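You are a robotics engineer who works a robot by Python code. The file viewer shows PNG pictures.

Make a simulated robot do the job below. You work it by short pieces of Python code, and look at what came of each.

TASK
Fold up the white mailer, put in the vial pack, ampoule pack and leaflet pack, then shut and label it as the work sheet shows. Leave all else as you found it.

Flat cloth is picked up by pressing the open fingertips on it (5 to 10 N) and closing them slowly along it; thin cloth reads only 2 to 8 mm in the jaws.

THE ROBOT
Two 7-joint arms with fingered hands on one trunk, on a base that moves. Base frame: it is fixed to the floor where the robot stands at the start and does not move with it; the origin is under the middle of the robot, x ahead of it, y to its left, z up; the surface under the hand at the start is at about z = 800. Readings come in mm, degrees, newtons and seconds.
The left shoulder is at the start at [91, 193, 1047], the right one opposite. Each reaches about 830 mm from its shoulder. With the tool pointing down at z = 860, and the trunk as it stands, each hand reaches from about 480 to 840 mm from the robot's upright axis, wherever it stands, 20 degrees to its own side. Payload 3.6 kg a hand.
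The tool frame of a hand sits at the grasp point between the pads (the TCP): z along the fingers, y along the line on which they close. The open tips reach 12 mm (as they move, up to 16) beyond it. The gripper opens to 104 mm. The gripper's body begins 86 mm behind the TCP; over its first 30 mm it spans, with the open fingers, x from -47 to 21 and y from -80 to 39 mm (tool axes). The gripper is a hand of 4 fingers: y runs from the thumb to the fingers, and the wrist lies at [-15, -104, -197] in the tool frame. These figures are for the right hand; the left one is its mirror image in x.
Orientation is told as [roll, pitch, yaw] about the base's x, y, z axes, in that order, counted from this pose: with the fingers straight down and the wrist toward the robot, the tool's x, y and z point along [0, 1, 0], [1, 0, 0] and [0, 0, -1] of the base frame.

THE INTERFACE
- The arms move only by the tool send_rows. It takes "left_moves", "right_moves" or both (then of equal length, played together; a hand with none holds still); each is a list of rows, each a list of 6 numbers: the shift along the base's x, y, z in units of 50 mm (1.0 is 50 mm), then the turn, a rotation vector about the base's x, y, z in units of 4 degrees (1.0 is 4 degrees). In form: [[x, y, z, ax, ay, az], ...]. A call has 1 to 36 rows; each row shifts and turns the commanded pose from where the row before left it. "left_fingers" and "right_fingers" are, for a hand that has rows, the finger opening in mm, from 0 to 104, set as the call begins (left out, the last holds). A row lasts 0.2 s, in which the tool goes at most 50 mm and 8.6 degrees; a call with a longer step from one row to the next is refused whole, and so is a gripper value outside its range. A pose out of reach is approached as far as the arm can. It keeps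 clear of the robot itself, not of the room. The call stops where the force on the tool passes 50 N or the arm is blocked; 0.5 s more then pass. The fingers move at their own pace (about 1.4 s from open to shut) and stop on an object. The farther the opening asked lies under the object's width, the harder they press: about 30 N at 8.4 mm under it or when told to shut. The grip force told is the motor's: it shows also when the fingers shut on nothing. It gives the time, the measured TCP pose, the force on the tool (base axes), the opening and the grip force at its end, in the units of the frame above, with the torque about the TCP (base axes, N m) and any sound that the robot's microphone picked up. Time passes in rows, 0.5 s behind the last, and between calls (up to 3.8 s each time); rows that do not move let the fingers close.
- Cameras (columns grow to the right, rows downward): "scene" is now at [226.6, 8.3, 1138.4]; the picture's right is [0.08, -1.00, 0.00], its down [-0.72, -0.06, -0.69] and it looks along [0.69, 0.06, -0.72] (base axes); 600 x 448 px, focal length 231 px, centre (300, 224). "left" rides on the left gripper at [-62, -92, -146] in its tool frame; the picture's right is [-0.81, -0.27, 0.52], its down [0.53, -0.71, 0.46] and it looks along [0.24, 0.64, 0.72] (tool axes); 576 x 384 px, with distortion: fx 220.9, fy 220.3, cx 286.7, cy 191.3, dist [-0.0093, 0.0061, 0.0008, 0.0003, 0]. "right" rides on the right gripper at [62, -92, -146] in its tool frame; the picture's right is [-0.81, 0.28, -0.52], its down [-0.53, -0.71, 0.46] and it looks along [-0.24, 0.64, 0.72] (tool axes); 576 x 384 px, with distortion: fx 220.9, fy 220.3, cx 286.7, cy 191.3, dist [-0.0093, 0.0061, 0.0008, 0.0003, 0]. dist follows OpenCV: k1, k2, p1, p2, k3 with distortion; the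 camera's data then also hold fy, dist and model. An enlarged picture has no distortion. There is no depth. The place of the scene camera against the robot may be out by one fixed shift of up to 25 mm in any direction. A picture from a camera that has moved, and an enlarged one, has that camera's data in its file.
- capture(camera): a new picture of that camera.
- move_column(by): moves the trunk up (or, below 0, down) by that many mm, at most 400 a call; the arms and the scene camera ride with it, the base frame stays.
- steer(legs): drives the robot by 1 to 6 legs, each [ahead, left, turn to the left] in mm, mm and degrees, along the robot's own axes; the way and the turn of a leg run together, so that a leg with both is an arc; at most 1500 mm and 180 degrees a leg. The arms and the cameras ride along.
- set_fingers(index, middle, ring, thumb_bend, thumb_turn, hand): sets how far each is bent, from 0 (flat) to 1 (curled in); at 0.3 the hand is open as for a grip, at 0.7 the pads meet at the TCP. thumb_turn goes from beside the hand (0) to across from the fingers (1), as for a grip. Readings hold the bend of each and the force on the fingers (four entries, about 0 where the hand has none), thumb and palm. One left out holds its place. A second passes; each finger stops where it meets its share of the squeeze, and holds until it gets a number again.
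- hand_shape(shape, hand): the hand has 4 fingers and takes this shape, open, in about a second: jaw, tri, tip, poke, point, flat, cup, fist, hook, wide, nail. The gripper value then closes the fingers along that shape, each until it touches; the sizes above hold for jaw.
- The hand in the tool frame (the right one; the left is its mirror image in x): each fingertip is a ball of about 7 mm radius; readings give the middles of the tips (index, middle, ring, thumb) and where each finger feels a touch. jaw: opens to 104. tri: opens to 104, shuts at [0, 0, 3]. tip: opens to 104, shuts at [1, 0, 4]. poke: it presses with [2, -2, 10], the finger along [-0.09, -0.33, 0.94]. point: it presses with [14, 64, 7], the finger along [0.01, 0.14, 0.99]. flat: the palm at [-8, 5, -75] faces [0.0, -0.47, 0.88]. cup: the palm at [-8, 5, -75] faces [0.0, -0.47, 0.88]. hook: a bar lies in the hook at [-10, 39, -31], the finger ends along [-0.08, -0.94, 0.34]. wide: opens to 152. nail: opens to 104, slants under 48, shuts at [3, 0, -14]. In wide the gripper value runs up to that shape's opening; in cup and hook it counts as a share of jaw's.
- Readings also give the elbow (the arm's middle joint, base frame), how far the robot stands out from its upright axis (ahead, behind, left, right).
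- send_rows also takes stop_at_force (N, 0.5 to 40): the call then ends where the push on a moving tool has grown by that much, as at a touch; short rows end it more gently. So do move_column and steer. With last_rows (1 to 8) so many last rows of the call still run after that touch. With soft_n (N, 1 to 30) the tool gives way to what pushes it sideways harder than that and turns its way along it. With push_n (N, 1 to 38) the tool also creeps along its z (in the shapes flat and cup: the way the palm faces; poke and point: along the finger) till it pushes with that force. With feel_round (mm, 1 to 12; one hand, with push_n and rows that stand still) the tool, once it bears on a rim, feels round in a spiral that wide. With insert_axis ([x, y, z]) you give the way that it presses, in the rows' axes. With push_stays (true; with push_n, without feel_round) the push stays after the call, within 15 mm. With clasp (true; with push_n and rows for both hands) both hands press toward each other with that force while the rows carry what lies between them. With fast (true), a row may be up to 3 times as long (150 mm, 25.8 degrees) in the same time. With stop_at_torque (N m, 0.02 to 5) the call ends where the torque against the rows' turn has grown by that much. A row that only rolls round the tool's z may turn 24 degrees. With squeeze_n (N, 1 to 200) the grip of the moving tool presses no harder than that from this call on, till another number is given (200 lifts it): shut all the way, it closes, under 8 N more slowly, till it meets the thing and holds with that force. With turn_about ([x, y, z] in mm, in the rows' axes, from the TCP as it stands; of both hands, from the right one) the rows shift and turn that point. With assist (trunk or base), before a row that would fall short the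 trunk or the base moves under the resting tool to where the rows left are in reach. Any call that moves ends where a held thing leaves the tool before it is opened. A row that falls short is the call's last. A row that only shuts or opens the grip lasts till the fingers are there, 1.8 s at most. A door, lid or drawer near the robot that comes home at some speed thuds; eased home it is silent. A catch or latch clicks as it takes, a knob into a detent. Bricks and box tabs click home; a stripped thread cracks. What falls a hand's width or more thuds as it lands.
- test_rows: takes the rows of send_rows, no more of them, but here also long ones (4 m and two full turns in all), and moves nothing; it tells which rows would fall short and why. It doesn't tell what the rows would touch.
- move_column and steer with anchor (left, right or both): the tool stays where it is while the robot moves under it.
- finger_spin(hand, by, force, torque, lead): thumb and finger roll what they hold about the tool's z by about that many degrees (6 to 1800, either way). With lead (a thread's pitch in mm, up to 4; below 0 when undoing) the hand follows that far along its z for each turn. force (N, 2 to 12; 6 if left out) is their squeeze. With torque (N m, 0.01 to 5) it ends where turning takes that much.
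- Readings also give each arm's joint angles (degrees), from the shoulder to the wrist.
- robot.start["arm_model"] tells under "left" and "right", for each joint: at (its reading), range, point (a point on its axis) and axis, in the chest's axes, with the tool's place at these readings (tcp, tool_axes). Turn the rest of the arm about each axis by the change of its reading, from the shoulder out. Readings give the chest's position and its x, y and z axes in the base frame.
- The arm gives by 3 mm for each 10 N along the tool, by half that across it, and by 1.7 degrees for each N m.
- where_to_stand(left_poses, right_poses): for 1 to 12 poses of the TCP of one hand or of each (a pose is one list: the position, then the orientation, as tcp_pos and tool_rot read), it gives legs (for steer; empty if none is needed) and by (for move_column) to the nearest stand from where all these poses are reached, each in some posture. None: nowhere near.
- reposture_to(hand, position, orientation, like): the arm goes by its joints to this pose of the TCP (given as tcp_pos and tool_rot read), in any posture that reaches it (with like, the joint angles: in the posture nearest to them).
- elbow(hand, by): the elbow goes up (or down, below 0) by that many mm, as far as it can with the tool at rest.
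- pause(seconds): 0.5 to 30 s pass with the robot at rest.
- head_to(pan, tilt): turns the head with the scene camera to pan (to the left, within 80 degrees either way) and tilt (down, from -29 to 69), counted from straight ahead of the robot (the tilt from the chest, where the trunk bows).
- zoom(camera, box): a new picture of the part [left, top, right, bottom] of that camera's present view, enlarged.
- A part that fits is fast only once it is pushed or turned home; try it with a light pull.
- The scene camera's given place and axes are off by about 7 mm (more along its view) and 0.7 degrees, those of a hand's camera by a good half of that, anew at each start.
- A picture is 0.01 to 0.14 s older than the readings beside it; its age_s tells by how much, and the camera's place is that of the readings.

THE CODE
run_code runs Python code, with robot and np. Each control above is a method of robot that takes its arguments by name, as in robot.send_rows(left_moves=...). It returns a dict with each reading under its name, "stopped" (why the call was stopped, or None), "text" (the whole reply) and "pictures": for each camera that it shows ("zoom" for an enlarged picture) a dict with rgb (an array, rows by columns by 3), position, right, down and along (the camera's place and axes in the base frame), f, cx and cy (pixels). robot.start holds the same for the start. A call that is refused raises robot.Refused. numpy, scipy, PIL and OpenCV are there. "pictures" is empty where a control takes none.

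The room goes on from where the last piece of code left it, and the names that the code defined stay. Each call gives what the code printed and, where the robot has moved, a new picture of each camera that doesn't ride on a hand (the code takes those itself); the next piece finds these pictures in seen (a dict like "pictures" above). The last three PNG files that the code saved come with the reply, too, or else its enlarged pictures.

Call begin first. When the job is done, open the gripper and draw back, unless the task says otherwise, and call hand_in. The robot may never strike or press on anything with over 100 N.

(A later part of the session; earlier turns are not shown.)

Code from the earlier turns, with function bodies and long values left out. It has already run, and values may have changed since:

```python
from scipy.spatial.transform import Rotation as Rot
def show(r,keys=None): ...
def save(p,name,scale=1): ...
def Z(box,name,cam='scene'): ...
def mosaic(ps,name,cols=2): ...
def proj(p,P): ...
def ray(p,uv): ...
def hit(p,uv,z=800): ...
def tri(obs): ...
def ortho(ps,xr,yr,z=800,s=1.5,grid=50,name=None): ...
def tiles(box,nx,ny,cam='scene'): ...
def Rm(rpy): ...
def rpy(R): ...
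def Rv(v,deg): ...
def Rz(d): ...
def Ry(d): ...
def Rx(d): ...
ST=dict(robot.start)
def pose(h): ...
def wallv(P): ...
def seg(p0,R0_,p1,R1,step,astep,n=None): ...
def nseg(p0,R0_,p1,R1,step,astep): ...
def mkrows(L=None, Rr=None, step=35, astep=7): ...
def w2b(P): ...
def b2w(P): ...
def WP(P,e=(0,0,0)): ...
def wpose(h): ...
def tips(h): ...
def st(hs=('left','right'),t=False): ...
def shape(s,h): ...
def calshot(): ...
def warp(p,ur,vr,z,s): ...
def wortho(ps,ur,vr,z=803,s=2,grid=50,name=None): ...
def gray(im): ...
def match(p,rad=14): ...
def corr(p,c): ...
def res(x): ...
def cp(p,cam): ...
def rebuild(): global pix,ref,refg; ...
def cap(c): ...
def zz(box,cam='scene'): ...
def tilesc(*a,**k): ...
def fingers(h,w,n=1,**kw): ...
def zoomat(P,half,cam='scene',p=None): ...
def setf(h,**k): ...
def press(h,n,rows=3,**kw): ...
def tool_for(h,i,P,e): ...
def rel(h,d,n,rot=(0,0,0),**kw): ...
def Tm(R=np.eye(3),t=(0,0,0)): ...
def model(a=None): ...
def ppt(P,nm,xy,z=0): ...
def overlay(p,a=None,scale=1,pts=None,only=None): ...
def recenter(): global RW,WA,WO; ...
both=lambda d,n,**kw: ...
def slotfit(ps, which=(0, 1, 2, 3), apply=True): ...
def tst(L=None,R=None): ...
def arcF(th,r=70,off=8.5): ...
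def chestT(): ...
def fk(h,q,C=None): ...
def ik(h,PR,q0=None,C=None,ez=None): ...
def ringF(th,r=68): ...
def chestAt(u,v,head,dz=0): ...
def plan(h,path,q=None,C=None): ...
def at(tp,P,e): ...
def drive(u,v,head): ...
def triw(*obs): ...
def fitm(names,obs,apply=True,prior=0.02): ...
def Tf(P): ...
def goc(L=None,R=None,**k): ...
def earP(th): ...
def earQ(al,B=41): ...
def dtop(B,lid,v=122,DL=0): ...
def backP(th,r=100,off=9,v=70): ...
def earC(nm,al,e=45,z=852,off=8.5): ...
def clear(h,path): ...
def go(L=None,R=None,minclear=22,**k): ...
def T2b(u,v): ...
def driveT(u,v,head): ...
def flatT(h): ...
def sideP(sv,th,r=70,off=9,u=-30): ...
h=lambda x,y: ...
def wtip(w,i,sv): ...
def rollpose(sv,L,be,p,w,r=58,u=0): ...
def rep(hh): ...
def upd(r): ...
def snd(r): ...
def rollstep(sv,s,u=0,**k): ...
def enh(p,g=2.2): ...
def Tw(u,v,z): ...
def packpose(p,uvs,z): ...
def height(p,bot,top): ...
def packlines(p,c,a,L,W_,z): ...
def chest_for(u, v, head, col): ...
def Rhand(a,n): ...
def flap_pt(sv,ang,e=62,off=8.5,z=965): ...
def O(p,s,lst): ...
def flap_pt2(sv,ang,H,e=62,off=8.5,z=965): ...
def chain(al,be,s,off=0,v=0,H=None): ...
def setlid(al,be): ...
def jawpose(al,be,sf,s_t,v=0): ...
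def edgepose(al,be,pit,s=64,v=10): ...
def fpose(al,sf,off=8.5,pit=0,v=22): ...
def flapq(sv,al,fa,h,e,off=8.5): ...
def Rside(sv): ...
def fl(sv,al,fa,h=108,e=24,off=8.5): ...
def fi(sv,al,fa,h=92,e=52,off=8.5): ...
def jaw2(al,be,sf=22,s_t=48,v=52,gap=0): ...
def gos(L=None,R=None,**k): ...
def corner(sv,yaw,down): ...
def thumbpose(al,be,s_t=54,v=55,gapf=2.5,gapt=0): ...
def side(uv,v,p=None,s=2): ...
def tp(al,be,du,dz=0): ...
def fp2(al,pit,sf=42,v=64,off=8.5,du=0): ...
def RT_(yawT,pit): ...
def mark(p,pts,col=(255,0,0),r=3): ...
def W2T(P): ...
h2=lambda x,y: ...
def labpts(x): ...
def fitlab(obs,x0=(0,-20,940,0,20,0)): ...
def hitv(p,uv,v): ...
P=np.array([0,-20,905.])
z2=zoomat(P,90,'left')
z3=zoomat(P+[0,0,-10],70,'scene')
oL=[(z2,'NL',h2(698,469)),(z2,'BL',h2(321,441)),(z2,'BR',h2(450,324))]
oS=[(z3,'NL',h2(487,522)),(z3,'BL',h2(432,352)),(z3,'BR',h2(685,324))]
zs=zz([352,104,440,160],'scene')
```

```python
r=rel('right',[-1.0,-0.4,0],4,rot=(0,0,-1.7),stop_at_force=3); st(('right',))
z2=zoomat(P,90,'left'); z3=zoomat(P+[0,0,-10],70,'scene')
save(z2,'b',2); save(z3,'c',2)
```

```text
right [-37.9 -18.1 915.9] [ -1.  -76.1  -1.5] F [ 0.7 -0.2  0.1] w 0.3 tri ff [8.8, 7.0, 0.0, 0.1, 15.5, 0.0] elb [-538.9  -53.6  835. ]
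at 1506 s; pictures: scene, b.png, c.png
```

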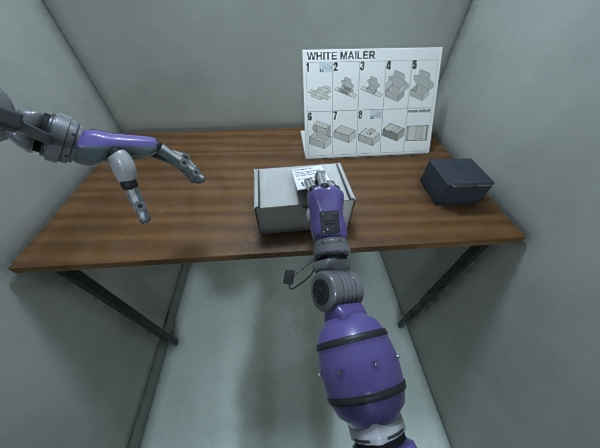

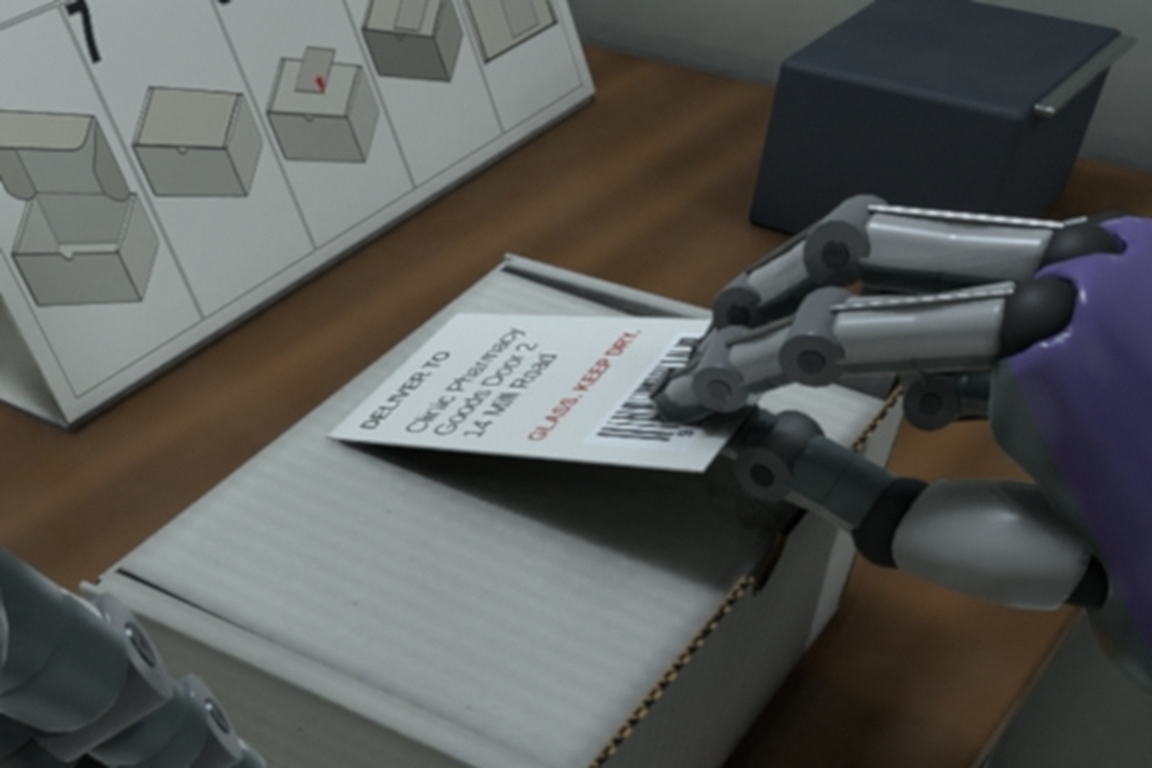

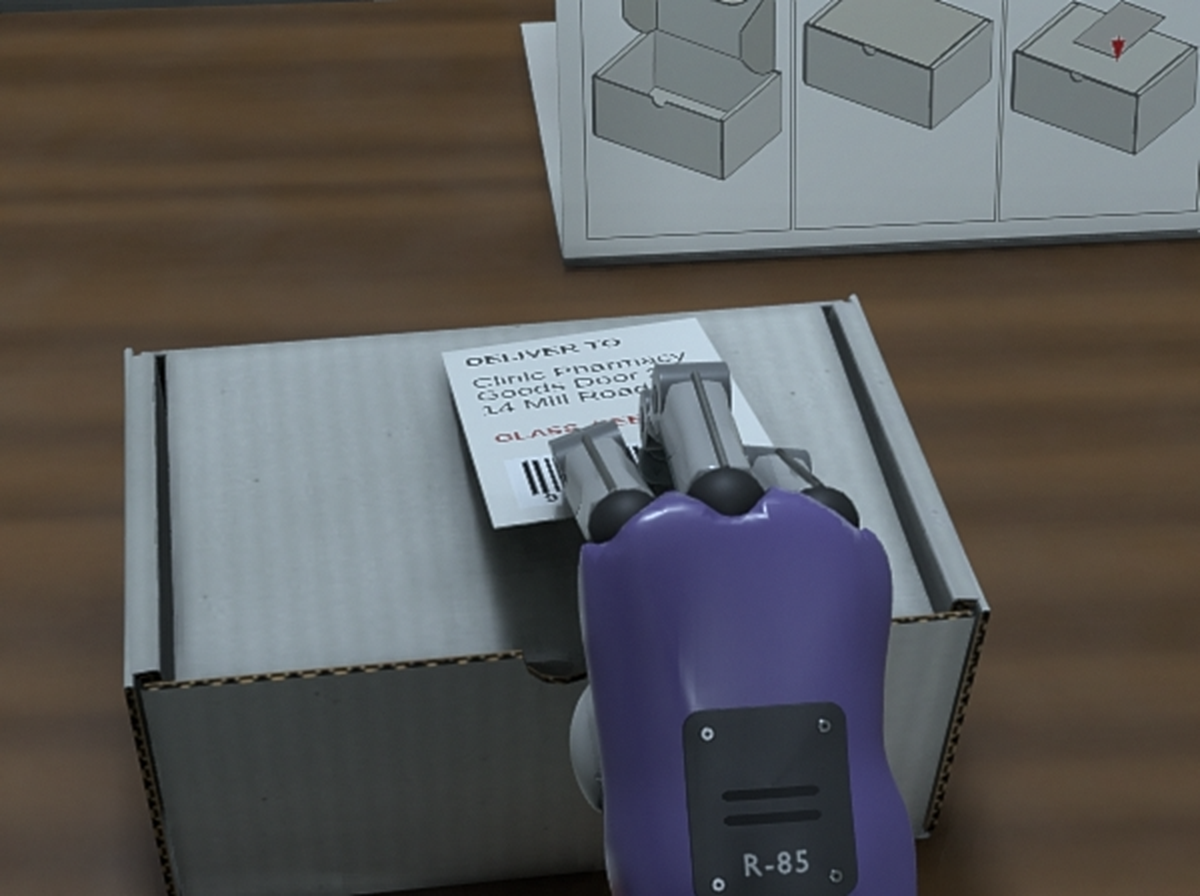

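```python
oL=[(z2,'NL',h2(703,472)),(z2,'BL',h2(328,436)),(z2,'BR',h2(457,313))]
oS=[(z3,'NL',h2(494,528)),(z3,'BL',h2(442,353)),(z3,'BR',h2(695,318))]
xa=fitlab(oL+oS)
shape('poke','left'); st(('left',),True); print(ST['left_fingertips'])
EL=(0,-25,-65)
plan('left',[at((-2,-2,10),(-20,140,980),(-15,-12,-50)),at((-2,-2,10),(46,-20,960),EL),at((-2,-2,10),(46,-20,896),EL)])
Rl=Rm(EL); print('finger dir',Rl@np.array([0.09,-0.33,0.94]),'z',Rl[:,2])
```

```text
fit [  4.2 -21.2 904.9  -2.8  13.1   1.4] res [-0.   0.3 -0.   0.6  0.5  0.4  0.4 -0.4 -0.2 -0.6  0.1 -0.6]
{'NL': [-52.6, 15.4, 916.0], 'BL': [58.4, 18.2, 890.2], 'BR': [61.1, -57.7, 893.8], 'NR': [-49.9, -60.5, 919.6]}
left [-89.5 239.8 960.8] [-30.   -0.3 -37.3] F [ 0.6 -0.1  0.3] w 0.0 poke ff [0.0, 0.0, 0.0, 0.0, 0.0, 0.0] elb [-349.4  517.7 1036.3] wall 323
  tips [[-88.5, 234.1, 958.5], [-75.0, 264.4, 991.0], [-67.7, 280.5, 991.1], [-84.4, 246.7, 998.3]] J [76.3, 58.6, -32.7, 98.0, 98.4, -72.1, 6.0]
[[-2.2, 4.2, 3.9], [9.5, -3.2, -40.4], [24.4, -7.2, -49.1], [-11.3, 0.1, -36.8]]
l [ 90  41 -40  88  86 -69  -6] err 0.0 elb [-279.  439. 1036.] wr [ -57.  293. 1150.] wall 250
l [ 94  18 -46  67  78 -52 -29] err 0.0 elb [-239.  316. 1027.] wr [ -15.  151. 1105.] wall 130
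l [ 89  16 -46  64  80 -48 -36] err 0.0 elb [-251.  312.  999.] wr [ -15.  151. 1041.] wall 125
finger dir [ 0.1 -0.1 -1. ] z [ 0.2 -0.4 -0.9]
at 1508 s; pictures: scene
```

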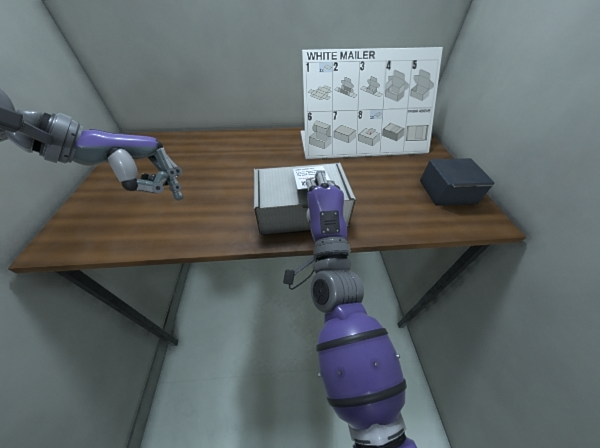

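```python
fd=np.array([0.09,-0.33,0.94]); fd/=np.linalg.norm(fd)
Rl=Rm((0,-20,-65)); a=Rl@fd; ax=np.cross(a,[0,0,-1.]); RPL=Rot.from_rotvec(ax/np.linalg.norm(ax)*np.arcsin(np.linalg.norm(ax))).as_matrix()@Rl
print(rpy(RPL),RPL@fd)
PK=(-2,-2,10)
r=go(L=[at(PK,(-10,140,975),(-15,-12,-50)),at(PK,(48,40,965),RPL),at(PK,(48,-20,925),RPL)],step=15,astep=4); st(t=True)
z2=zoomat(P,160,'left'); z3=zoomat(P+[0,0,10],80,'scene')
save(z2,'b',2); save(z3,'c',2)
```

```text
[ -5.5 -19.3 -63.2] [-0. -0. -1.]
left [ 49.7 -16.7 933.4] [ -5.6 -19.3 -63.2] F [ 0.9 -0.7  0. ] w 0.0 poke ff [0.1, 0.0, 0.0, 0.0, 0.0, 0.0] elb [-238.4  290.5 1032.6] wall 104
  tips [[48.1, -17.9, 930.6], [53.2, 5.1, 975.2], [65.4, 19.2, 981.4], [41.1, -2.8, 971.2]] J [95.2, 12.6, -44.1, 56.3, 78.9, -58.0, -32.5]
right [-37.9 -18.2 915.9] [ -0.9 -76.1  -1.6] F [ 0.6 -0.3  0.4] w 0.0 tri ff [9.8, 6.9, 0.1, 0.2, 16.2, 0.1] elb [-540.7  -52.8  831.1] 
  tips [[-32.2, -10.4, 920.0], [-33.4, -26.4, 921.9], [-103.2, -40.8, 927.9], [-36.9, -18.4, 911.6]] J [31.2, -8.0, -14.0, 98.4, 21.1, 13.7, -31.1]
at 1513 s; pictures: scene, b.png, c.png
```

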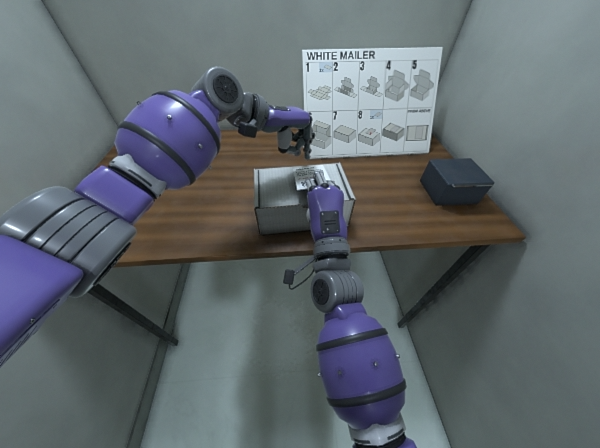

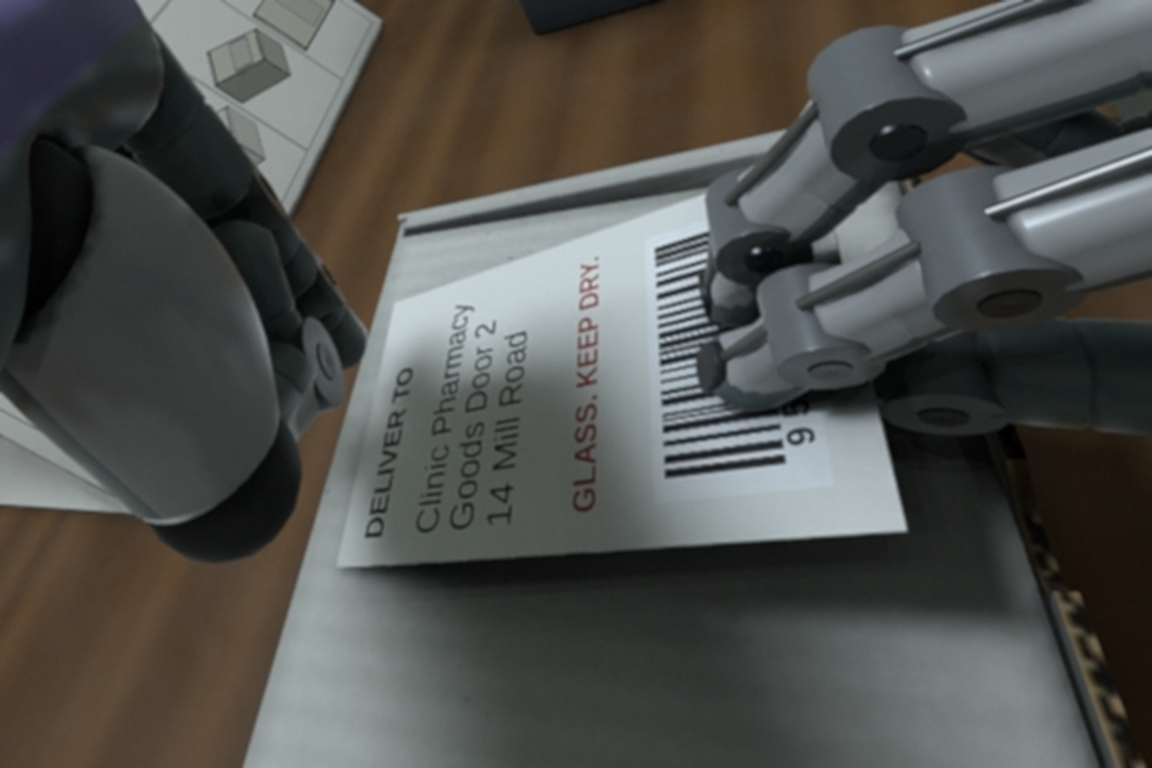

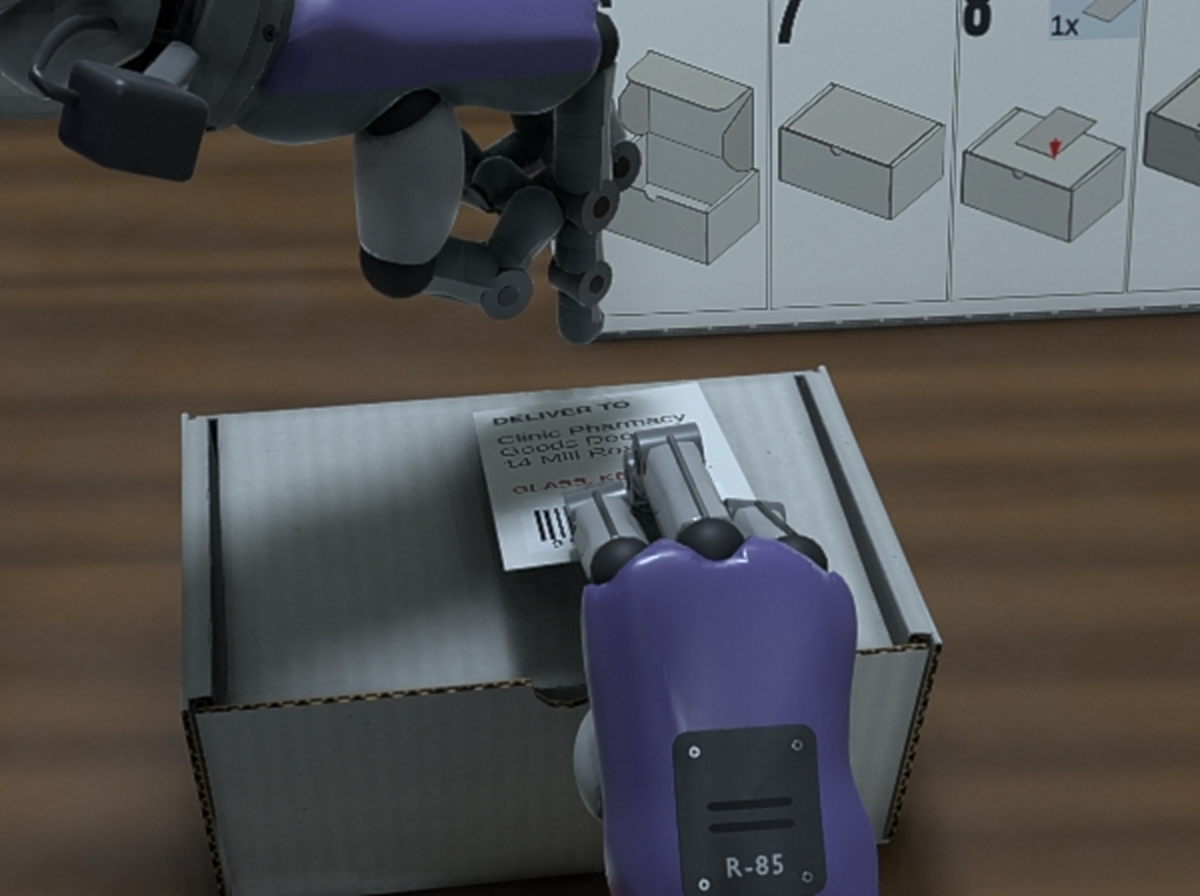

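```python
r=rel('left',[-1.5,-2.5,-22],6,stop_at_force=3); st(('left',),True)
r=press('left',2.5,6,push_stays=True); st(t=True); print(ST['left_mean force'],ST['left_touch'] if 'left_touch' in ST else None)
z2=zoomat(P,160,'left'); z3=zoomat(P+[0,0,-10],70,'scene')
save(z2,'b',2); save(z3,'c',2)
```

```text
left [ 48.8 -19.4 911.6] [ -5.5 -19.3 -63.2] F [-0.9 -0.6 -0.1] w 0.0 poke ff [0.0, 0.1, 0.0, 0.0, 0.0, 0.0] elb [-237.7  288.9 1020.5] wall 103
  tips [[47.2, -20.6, 908.8], [52.3, 2.4, 953.4], [64.5, 16.5, 959.7], [40.2, -5.5, 949.4]] J [93.7, 12.5, -46.0, 55.0, 80.5, -55.1, -34.5]
left [ 49.1 -19.7 905.3] [ -5.6 -19.3 -63.2] F [ 0.1 -0.1  0.5] w 0.0 poke ff [0.2, 0.0, 0.0, 0.0, 0.1, 0.1] elb [-239.2  288.5 1019.5] wall 102
  tips [[47.5, -20.9, 902.5], [52.7, 2.1, 947.1], [64.9, 16.2, 953.3], [40.5, -5.8, 943.1]] J [93.2, 12.4, -46.0, 54.6, 80.5, -54.8, -35.2]
right [-37.9 -18.2 915.8] [ -0.9 -76.1  -1.6] F [1.2 0.6 0.1] w 0.0 tri ff [9.9, 6.8, 0.1, 0.1, 16.4, 0.1] elb [-538.7  -55.1  833.3] 
  tips [[-32.2, -10.4, 919.9], [-33.4, -26.4, 921.8], [-103.2, -40.8, 927.8], [-36.9, -18.4, 911.5]] J [31.2, -7.9, -14.1, 98.2, 21.2, 13.9, -31.0]
[0.09, 0.06, -0.11] [[-7.2, 45.6, 6.7], None, None, None]
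at 1516 s; pictures: scene, b.png, c.png
```

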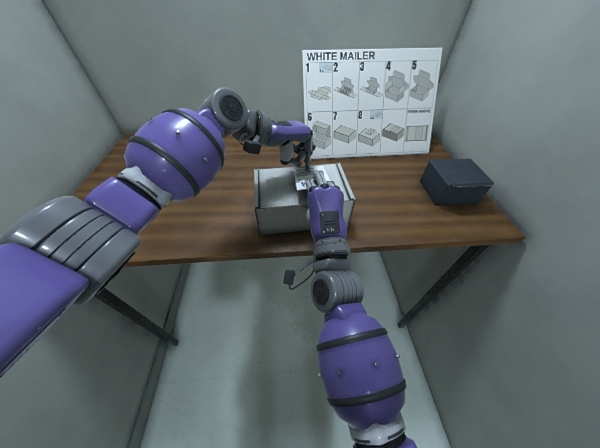

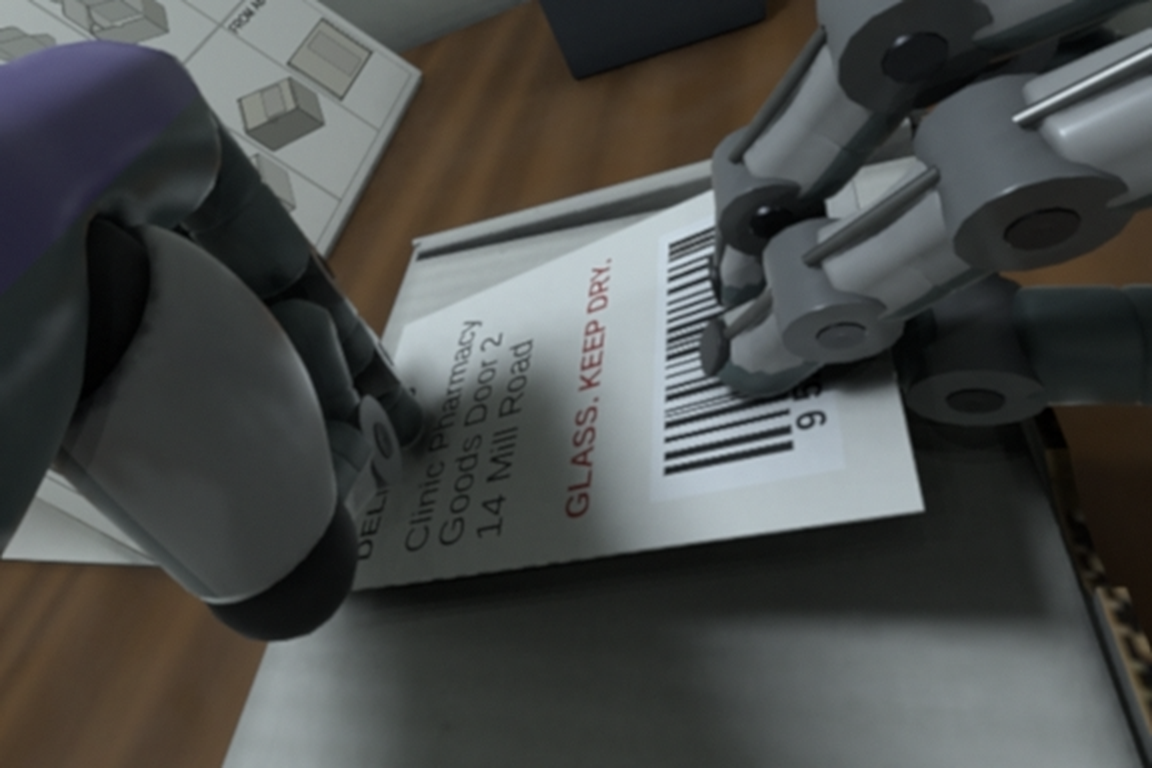

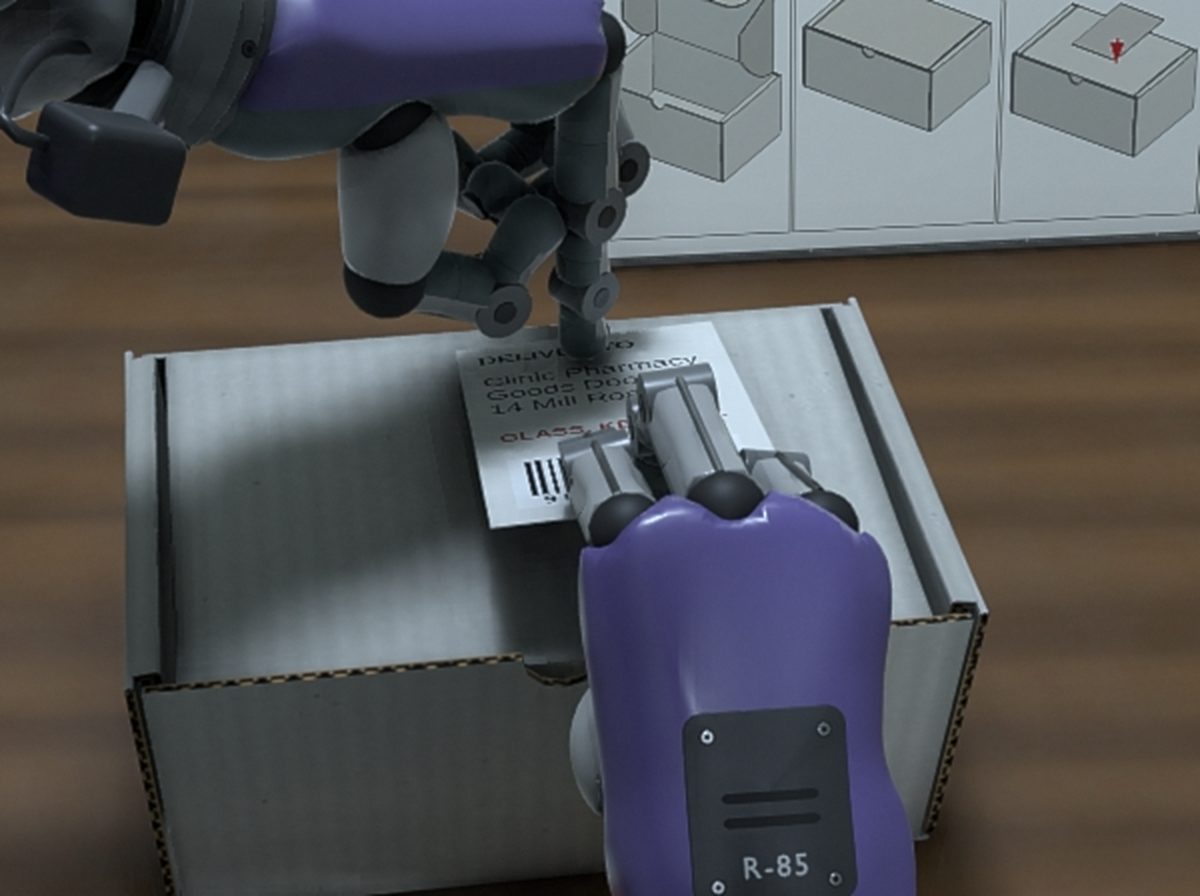

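```python
oL=[(z2,'NL',h2(924,512)),(z2,'BR',h2(404,324))]
oS=[(z3,'NL',h2(490,528)),(z3,'BL',h2(456,350)),(z3,'BR',h2(710,321))]
xa=fitlab(oL+oS); fitlab(oS,xa)
print('BR',triw((z2,h2(413,240)),(z3,h2(855,298))))
def hitw(p,uv,z): 
    o=b2w(p['position']); d=b2w(p['position']+ray(p,uv)*100)-o; t=(z-o[2])/d[2]; return (o+t*d).round(1)
for nm,uv in [('labBL',(456,350)),('labBR',(710,321)),('boxBL',(125,353)),('boxBR',(855,298))]: print(nm,hitw(z3,h2(*uv),890))
r=rel('left',[0,0,3],2); st(t=True)
z3=zoomat(P+[0,0,-10],70,'scene'); save(z3,'c',2)
```

```text
fit [  3.6 -22.6 904.7  -3.   12.6  -1.4] res [-0.4 -0.3  0.1 -0.4 -0.2  0.5 -0.5  0.  -0.   0.2]
{'NL': [-51.5, 16.7, 915.2], 'BL': [59.7, 14.0, 890.3], 'BR': [58.7, -61.9, 894.2], 'NR': [-52.5, -59.2, 919.1]}
fit [  6.6 -23.2 902.8  -3.2  12.7  -1.5] res [ 0.  0.  0. -0.  0.  0.]
{'NL': [-48.5, 16.1, 913.2], 'BL': [62.7, 13.3, 888.2], 'BR': [61.6, -62.6, 892.4], 'NR': [-49.5, -59.8, 917.3]}
BR (array([  73.9, -110.2,  887.9]), array([0.2, 0.2]))
labBL [ 60.1  13.5 890. ]
labBR [ 65.  -63.4 890. ]
boxBL [ 71.  110.1 890. ]
boxBR [  71.2 -109.4  890. ]
left [ 47.9 -19.5 908.7] [ -5.5 -19.3 -63.2] F [ 0.2 -0.3 -0.6] w 0.0 poke ff [0.1, 0.0, 0.0, 0.1, 0.1, 0.0] elb [-240.2  287.8 1020.1] wall 101
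  tips [[46.3, -20.6, 905.9], [51.3, 2.4, 950.5], [63.6, 16.5, 956.8], [39.2, -5.6, 946.5]] J [93.4, 12.4, -46.0, 54.8, 80.4, -55.0, -34.8]
right [-37.9 -18.2 915.8] [ -0.9 -76.1  -1.6] F [-0.1 -0.2  0.6] w 0.0 tri ff [9.7, 7.0, 0.0, 0.1, 16.3, 0.0] elb [-538.7  -55.1  833.3] 
  tips [[-32.2, -10.4, 919.9], [-33.4, -26.4, 921.8], [-103.2, -40.8, 927.8], [-36.9, -18.4, 911.5]] J [31.2, -7.9, -14.1, 98.2, 21.2, 13.9, -31.0]
at 1516 s; pictures: scene, c.png
```

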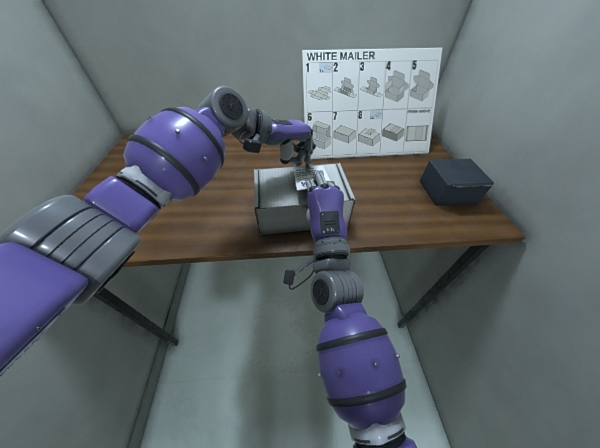

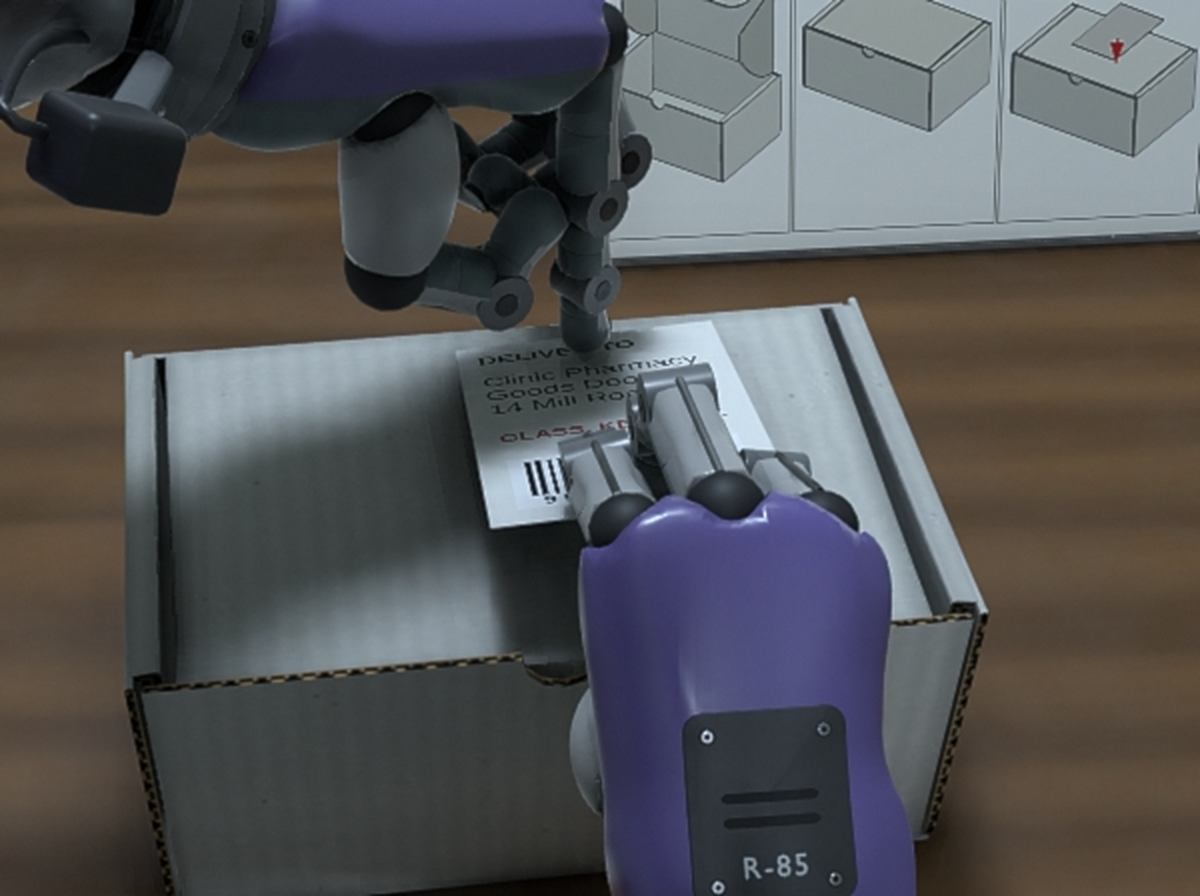

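```python
r=rel('right',[0,0.6,0],4,rot=(0,0,2.1),stop_at_force=3); st(('right',))
z3a=zoomat(P+[0,0,-10],70,'scene'); save(z3a,'a',2)
r=rel('left',[0,0,-4],2)
r=press('left',3,10,push_stays=True); st(t=True); print(ST['left_mean force'],ST['left_touch'] if 'left_touch' in ST else None)
z2=zoomat(P,160,'left'); z3=zoomat(P+[0,0,-10],70,'scene')
save(z2,'b',2); save(z3,'c',2)
```

```text
right [-37.9 -20.1 915. ] [ -0.6 -76.3   0.1] F [-0.2 -1.  -0.3] w 0.0 tri ff [9.6, 6.4, 0.1, 0.0, 15.8, 0.0] elb [-539.9  -72.9  831.8] 
left [ 48.2 -18.9 903.3] [ -5.6 -19.3 -63.2] F [-0.6  1.1  1.7] w 0.0 poke ff [2.6, 0.0, 0.0, 0.1, 0.0, 0.0] elb [-240.4  289.9 1018.8] wall 103
  tips [[46.7, -21.6, 900.4], [51.7, 2.9, 945.1], [64.0, 17.0, 951.3], [39.6, -5.0, 941.1]] J [92.9, 12.3, -45.8, 54.5, 80.4, -54.6, -35.5]
right [-38.1 -19.7 914.9] [ -0.6 -76.3  -0. ] F [ 0.3 -0.3 -0.6] w 0.0 tri ff [10.1, 5.1, 0.0, 0.1, 15.4, 0.0] elb [-539.9  -72.9  831.8] 
  tips [[-32.5, -10.6, 919.4], [-34.1, -28.7, 919.6], [-102.6, -44.5, 926.6], [-36.4, -18.3, 910.5]] J [32.1, -4.0, -16.6, 98.3, 30.1, 14.5, -36.2]
[-0.07, 0.46, 2.3] [[-4.1, 1.8, 9.7], None, None, None]
at 1520 s; pictures: scene, a.png, b.png, c.png
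```

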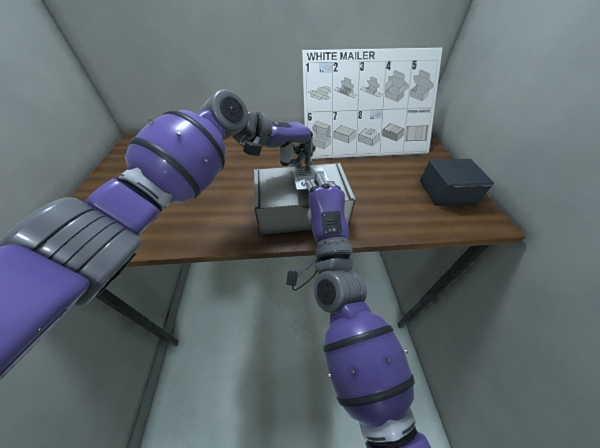

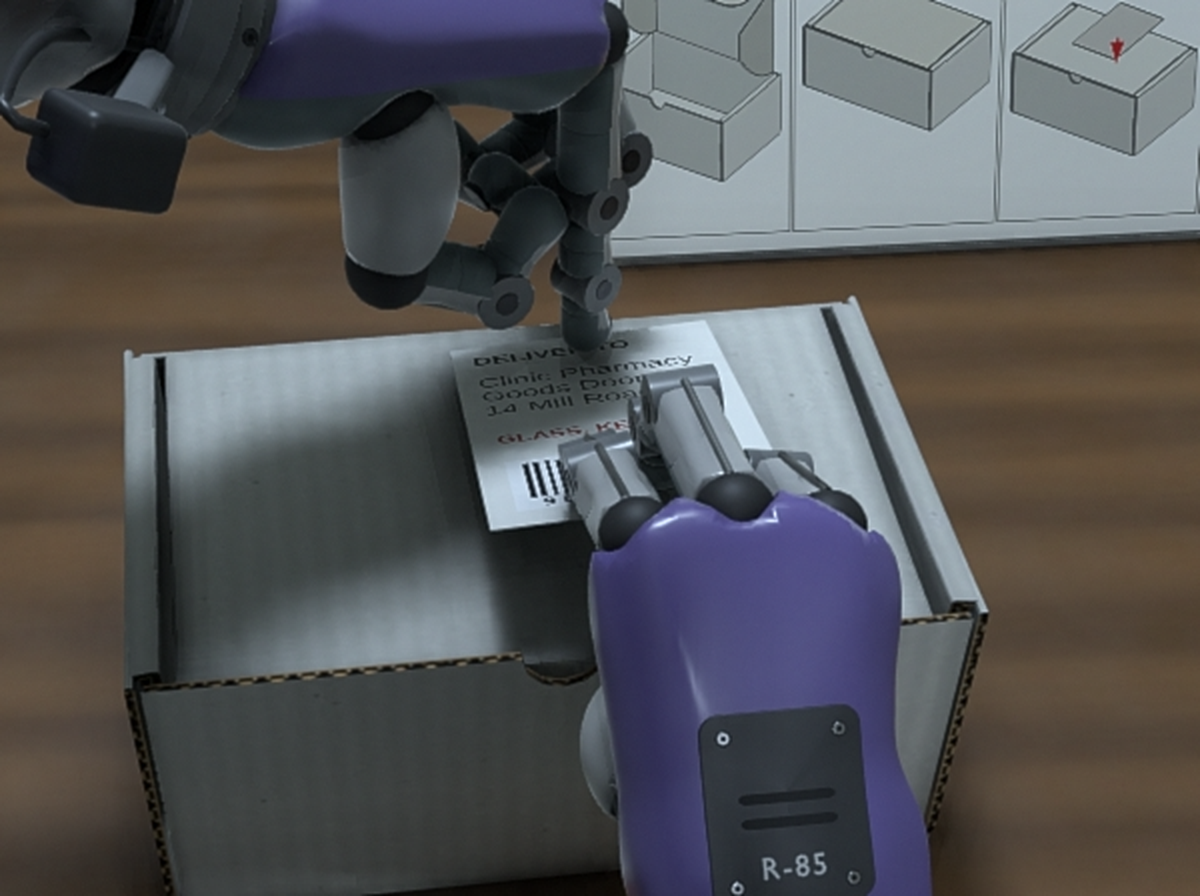

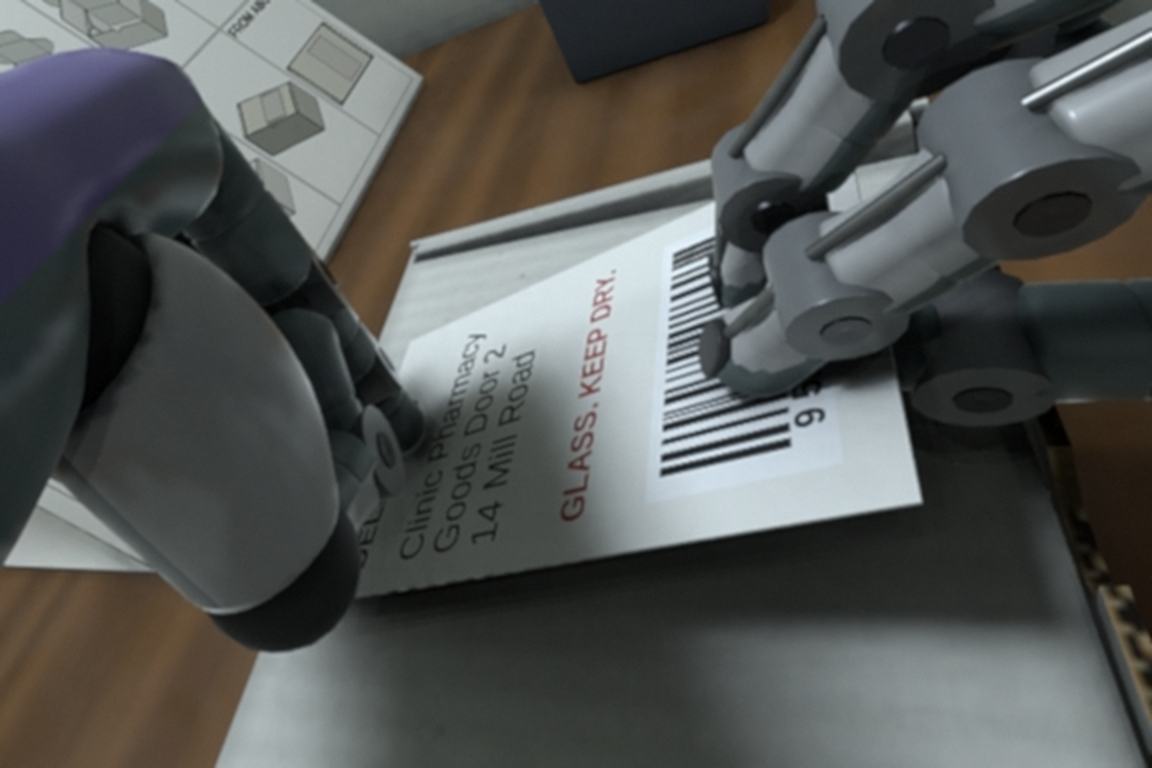

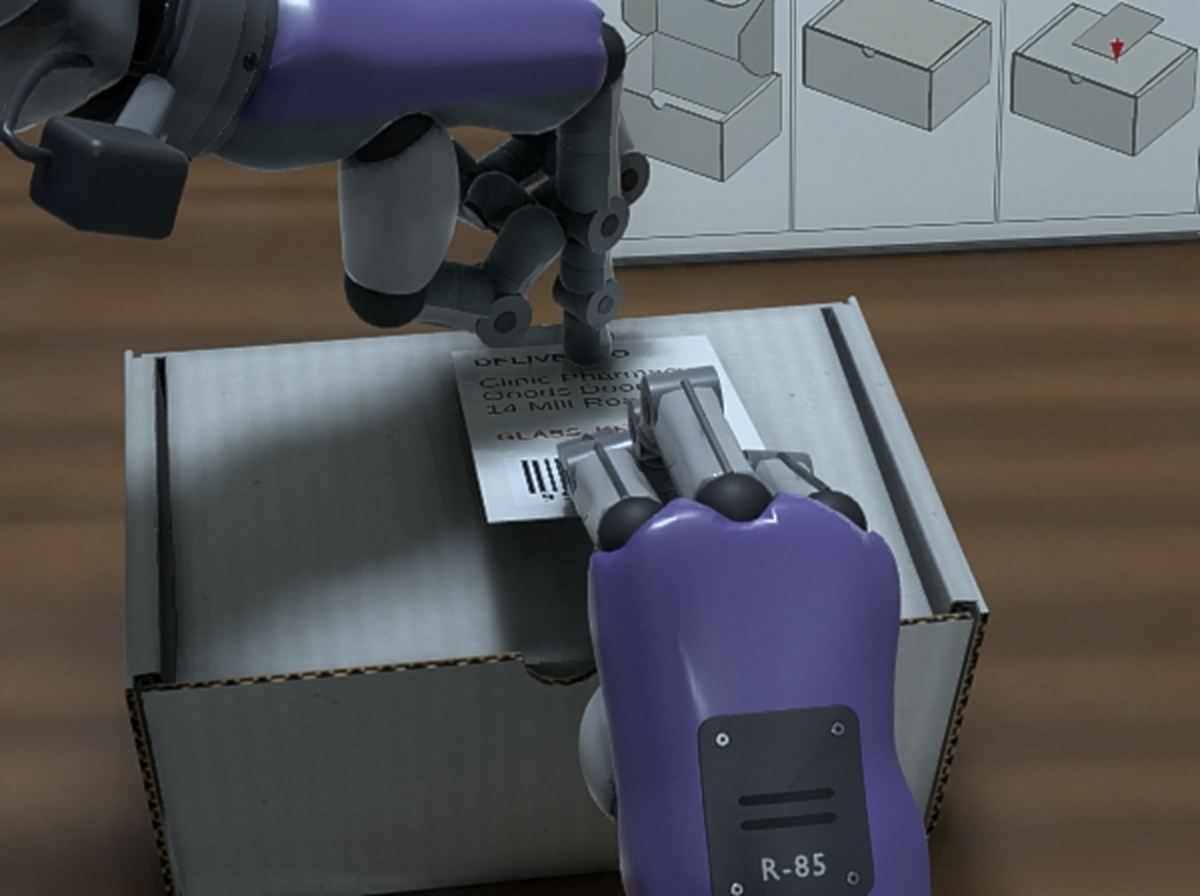

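```python
oL=[(z2,'NL',h2(922,504)),(z2,'BR',h2(409,341))]
oS=[(z3,'NL',h2(487,522)),(z3,'BL',h2(452,350)),(z3,'BR',h2(706,335))]
xa=fitlab(oL+oS)
for nm,uv in [('labBL',(452,350)),('labBR',(706,335)),('boxBL',(125,352)),('boxBR',(855,297))]: print(nm,hitw(z3,h2(*uv),890))
```

```text
fit [  3.6 -21.7 903.2   0.2  13.4  -0.9] res [-0.5 -0.1  0.7 -0.4  0.2  0.3 -0.6  0.  -0.2 -0.2]
{'NL': [-51.2, 17.1, 916.7], 'BL': [59.7, 15.4, 890.2], 'BR': [58.4, -60.6, 889.8], 'NR': [-52.5, -58.9, 916.3]}
labBL [ 59.8  14.8 890. ]
labBR [ 57.7 -60.7 890. ]
boxBL [ 71.1 110.2 890. ]
boxBR [  71.4 -109.2  890. ]
at 1520 s; pictures: none, as the robot has not moved
```

```python
r=setf('right',index=0.58,middle=0.58); st(t=True); print(ST['right_bend'])
z2=zoomat(P,160,'left'); z3=zoomat(P+[0,0,-10],70,'scene')
save(z2,'b',2); save(z3,'c',2)
```

```text
left [ 48.4 -19.1 903.7] [ -5.6 -19.4 -63.2] F [ 0.5 -0.   2.8] w 0.0 poke ff [3.2, 0.0, 0.1, 0.1, 0.0, 0.0] elb [-240.4  289.9 1018.8] wall 103
  tips [[46.9, -21.8, 900.8], [51.9, 2.8, 945.4], [64.1, 16.9, 951.7], [39.8, -5.1, 941.4]] J [92.9, 12.2, -45.8, 54.5, 80.4, -54.6, -35.5]
right [-38.1 -19.7 914.8] [ -0.7 -76.4   0.4] F [-0.  -0.1 -0.2] w 13.0 fingers ff [0.0, 0.0, 0.0, 0.0, 0.5, 0.0] elb [-539.9  -72.9  831.8] 
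  tips [[-28.2, -10.1, 934.3], [-29.5, -26.7, 936.4], [-102.5, -44.8, 926.4], [-36.4, -18.2, 910.4]] J [32.1, -4.0, -16.6, 98.3, 30.1, 14.4, -36.2]
[0.58, 0.58, 1.0, 0.73, 1.0]
at 1522 s; pictures: scene, b.png, c.png
```

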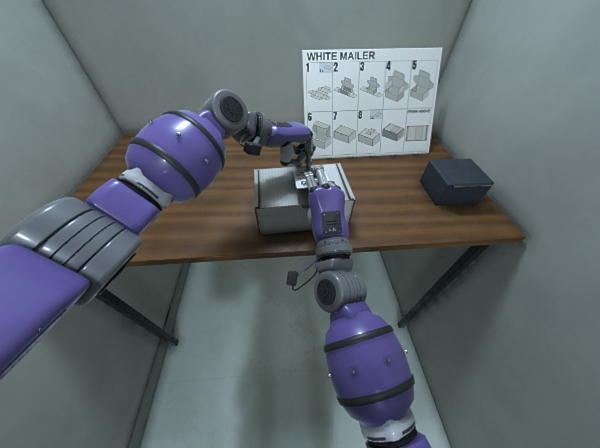

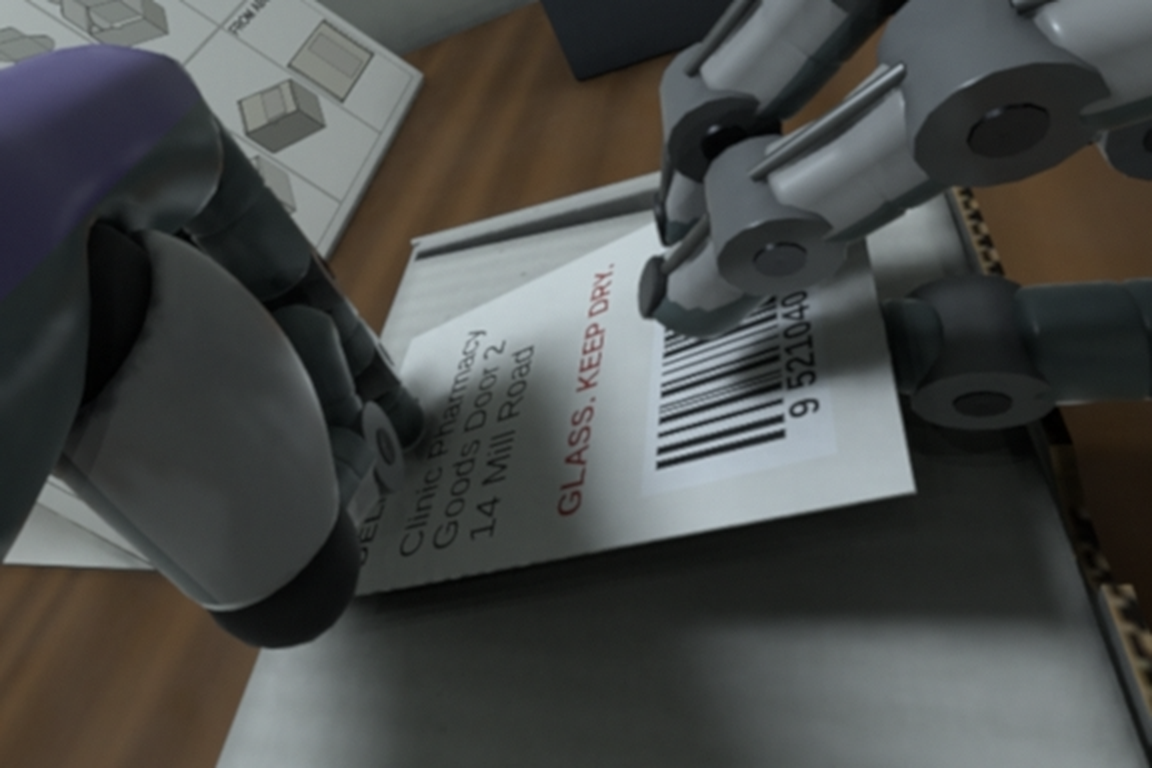

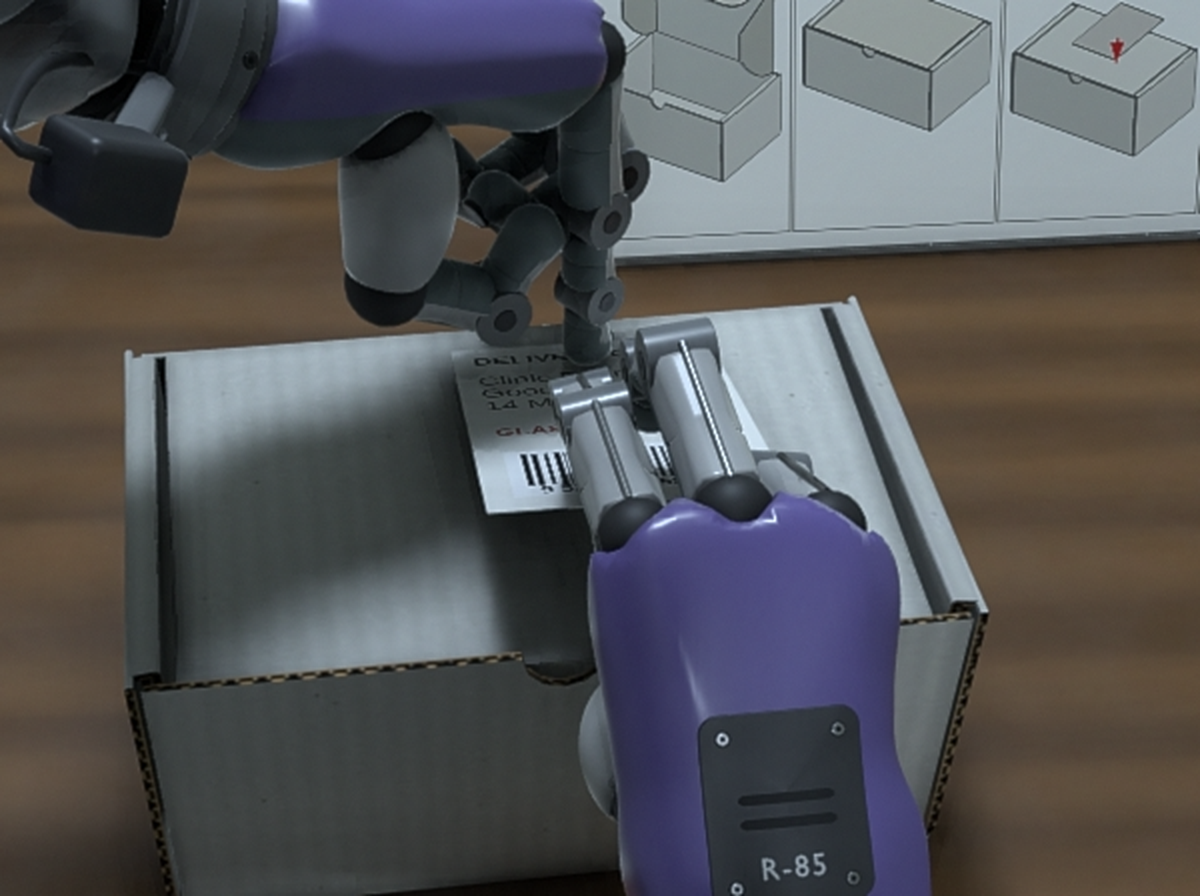

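```python
r=rel('right',[-10,-1.5,0],6,stop_at_force=3); st()
z3a=zoomat(P+[0,0,-10],70,'scene'); save(z3a,'a',2)
if not r['stopped']:
    r=rel('right',[-25,0,0],14,stop_at_force=3); st(); print(r['text'][-300:])
z2=zoomat(P,160,'left'); z3=zoomat(P+[0,0,-10],70,'scene')
save(z2,'b',2); save(z3,'c',2)
```

```text
left [ 48.2 -19.  903.2] [ -5.6 -19.3 -63.2] F [0.5 0.6 2.3] w 0.0 poke ff [2.4, 0.1, 0.0, 0.0, 0.1, 0.0] elb [-240.4  289.9 1018.8] wall 103
right [-47.9 -19.6 915.3] [ -0.7 -76.2   0.3] F [ 0.5 -0.2 -1.1] w 12.8 fingers ff [0.1, 0.0, 0.0, 0.0, 0.2, 0.0] elb [-547.8  -84.5  831.5] 
left [ 48.6 -20.  898.7] [ -5.5 -19.4 -63.2] F [0.3 0.2 2.9] w 0.0 poke ff [3.0, 0.0, 0.0, 0.0, 0.0, 0.0] elb [-243.5  289.8 1014.8] wall 103
right [-73.1 -21.1 914. ] [ -0.5 -76.3   0.3] F [-0.8 -0.6 -1.1] w 12.8 fingers ff [0.0, 0.1, 0.0, 0.1, 0.0, 0.0] elb [-572.2  -84.   829.5] 
nk travel left (down, up): [-375.0, 161.0]
robot x, y, heading: [-145.5, -144.4, 7.9]
stands out: [736.0, 266.0, 315.0, 260.0]
chest position: [-88.9, -136.2, 1151.1]
chest axes: [[0.8568, 0.1195, -0.5016], [-0.1382, 0.9904, 0.0], [0.4968, 0.0693, 0.8651]]
head pan, tilt: [0.0, 48.1]
stops so far: 2
at 1527 s; pictures: scene, a.png, b.png, c.png
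```

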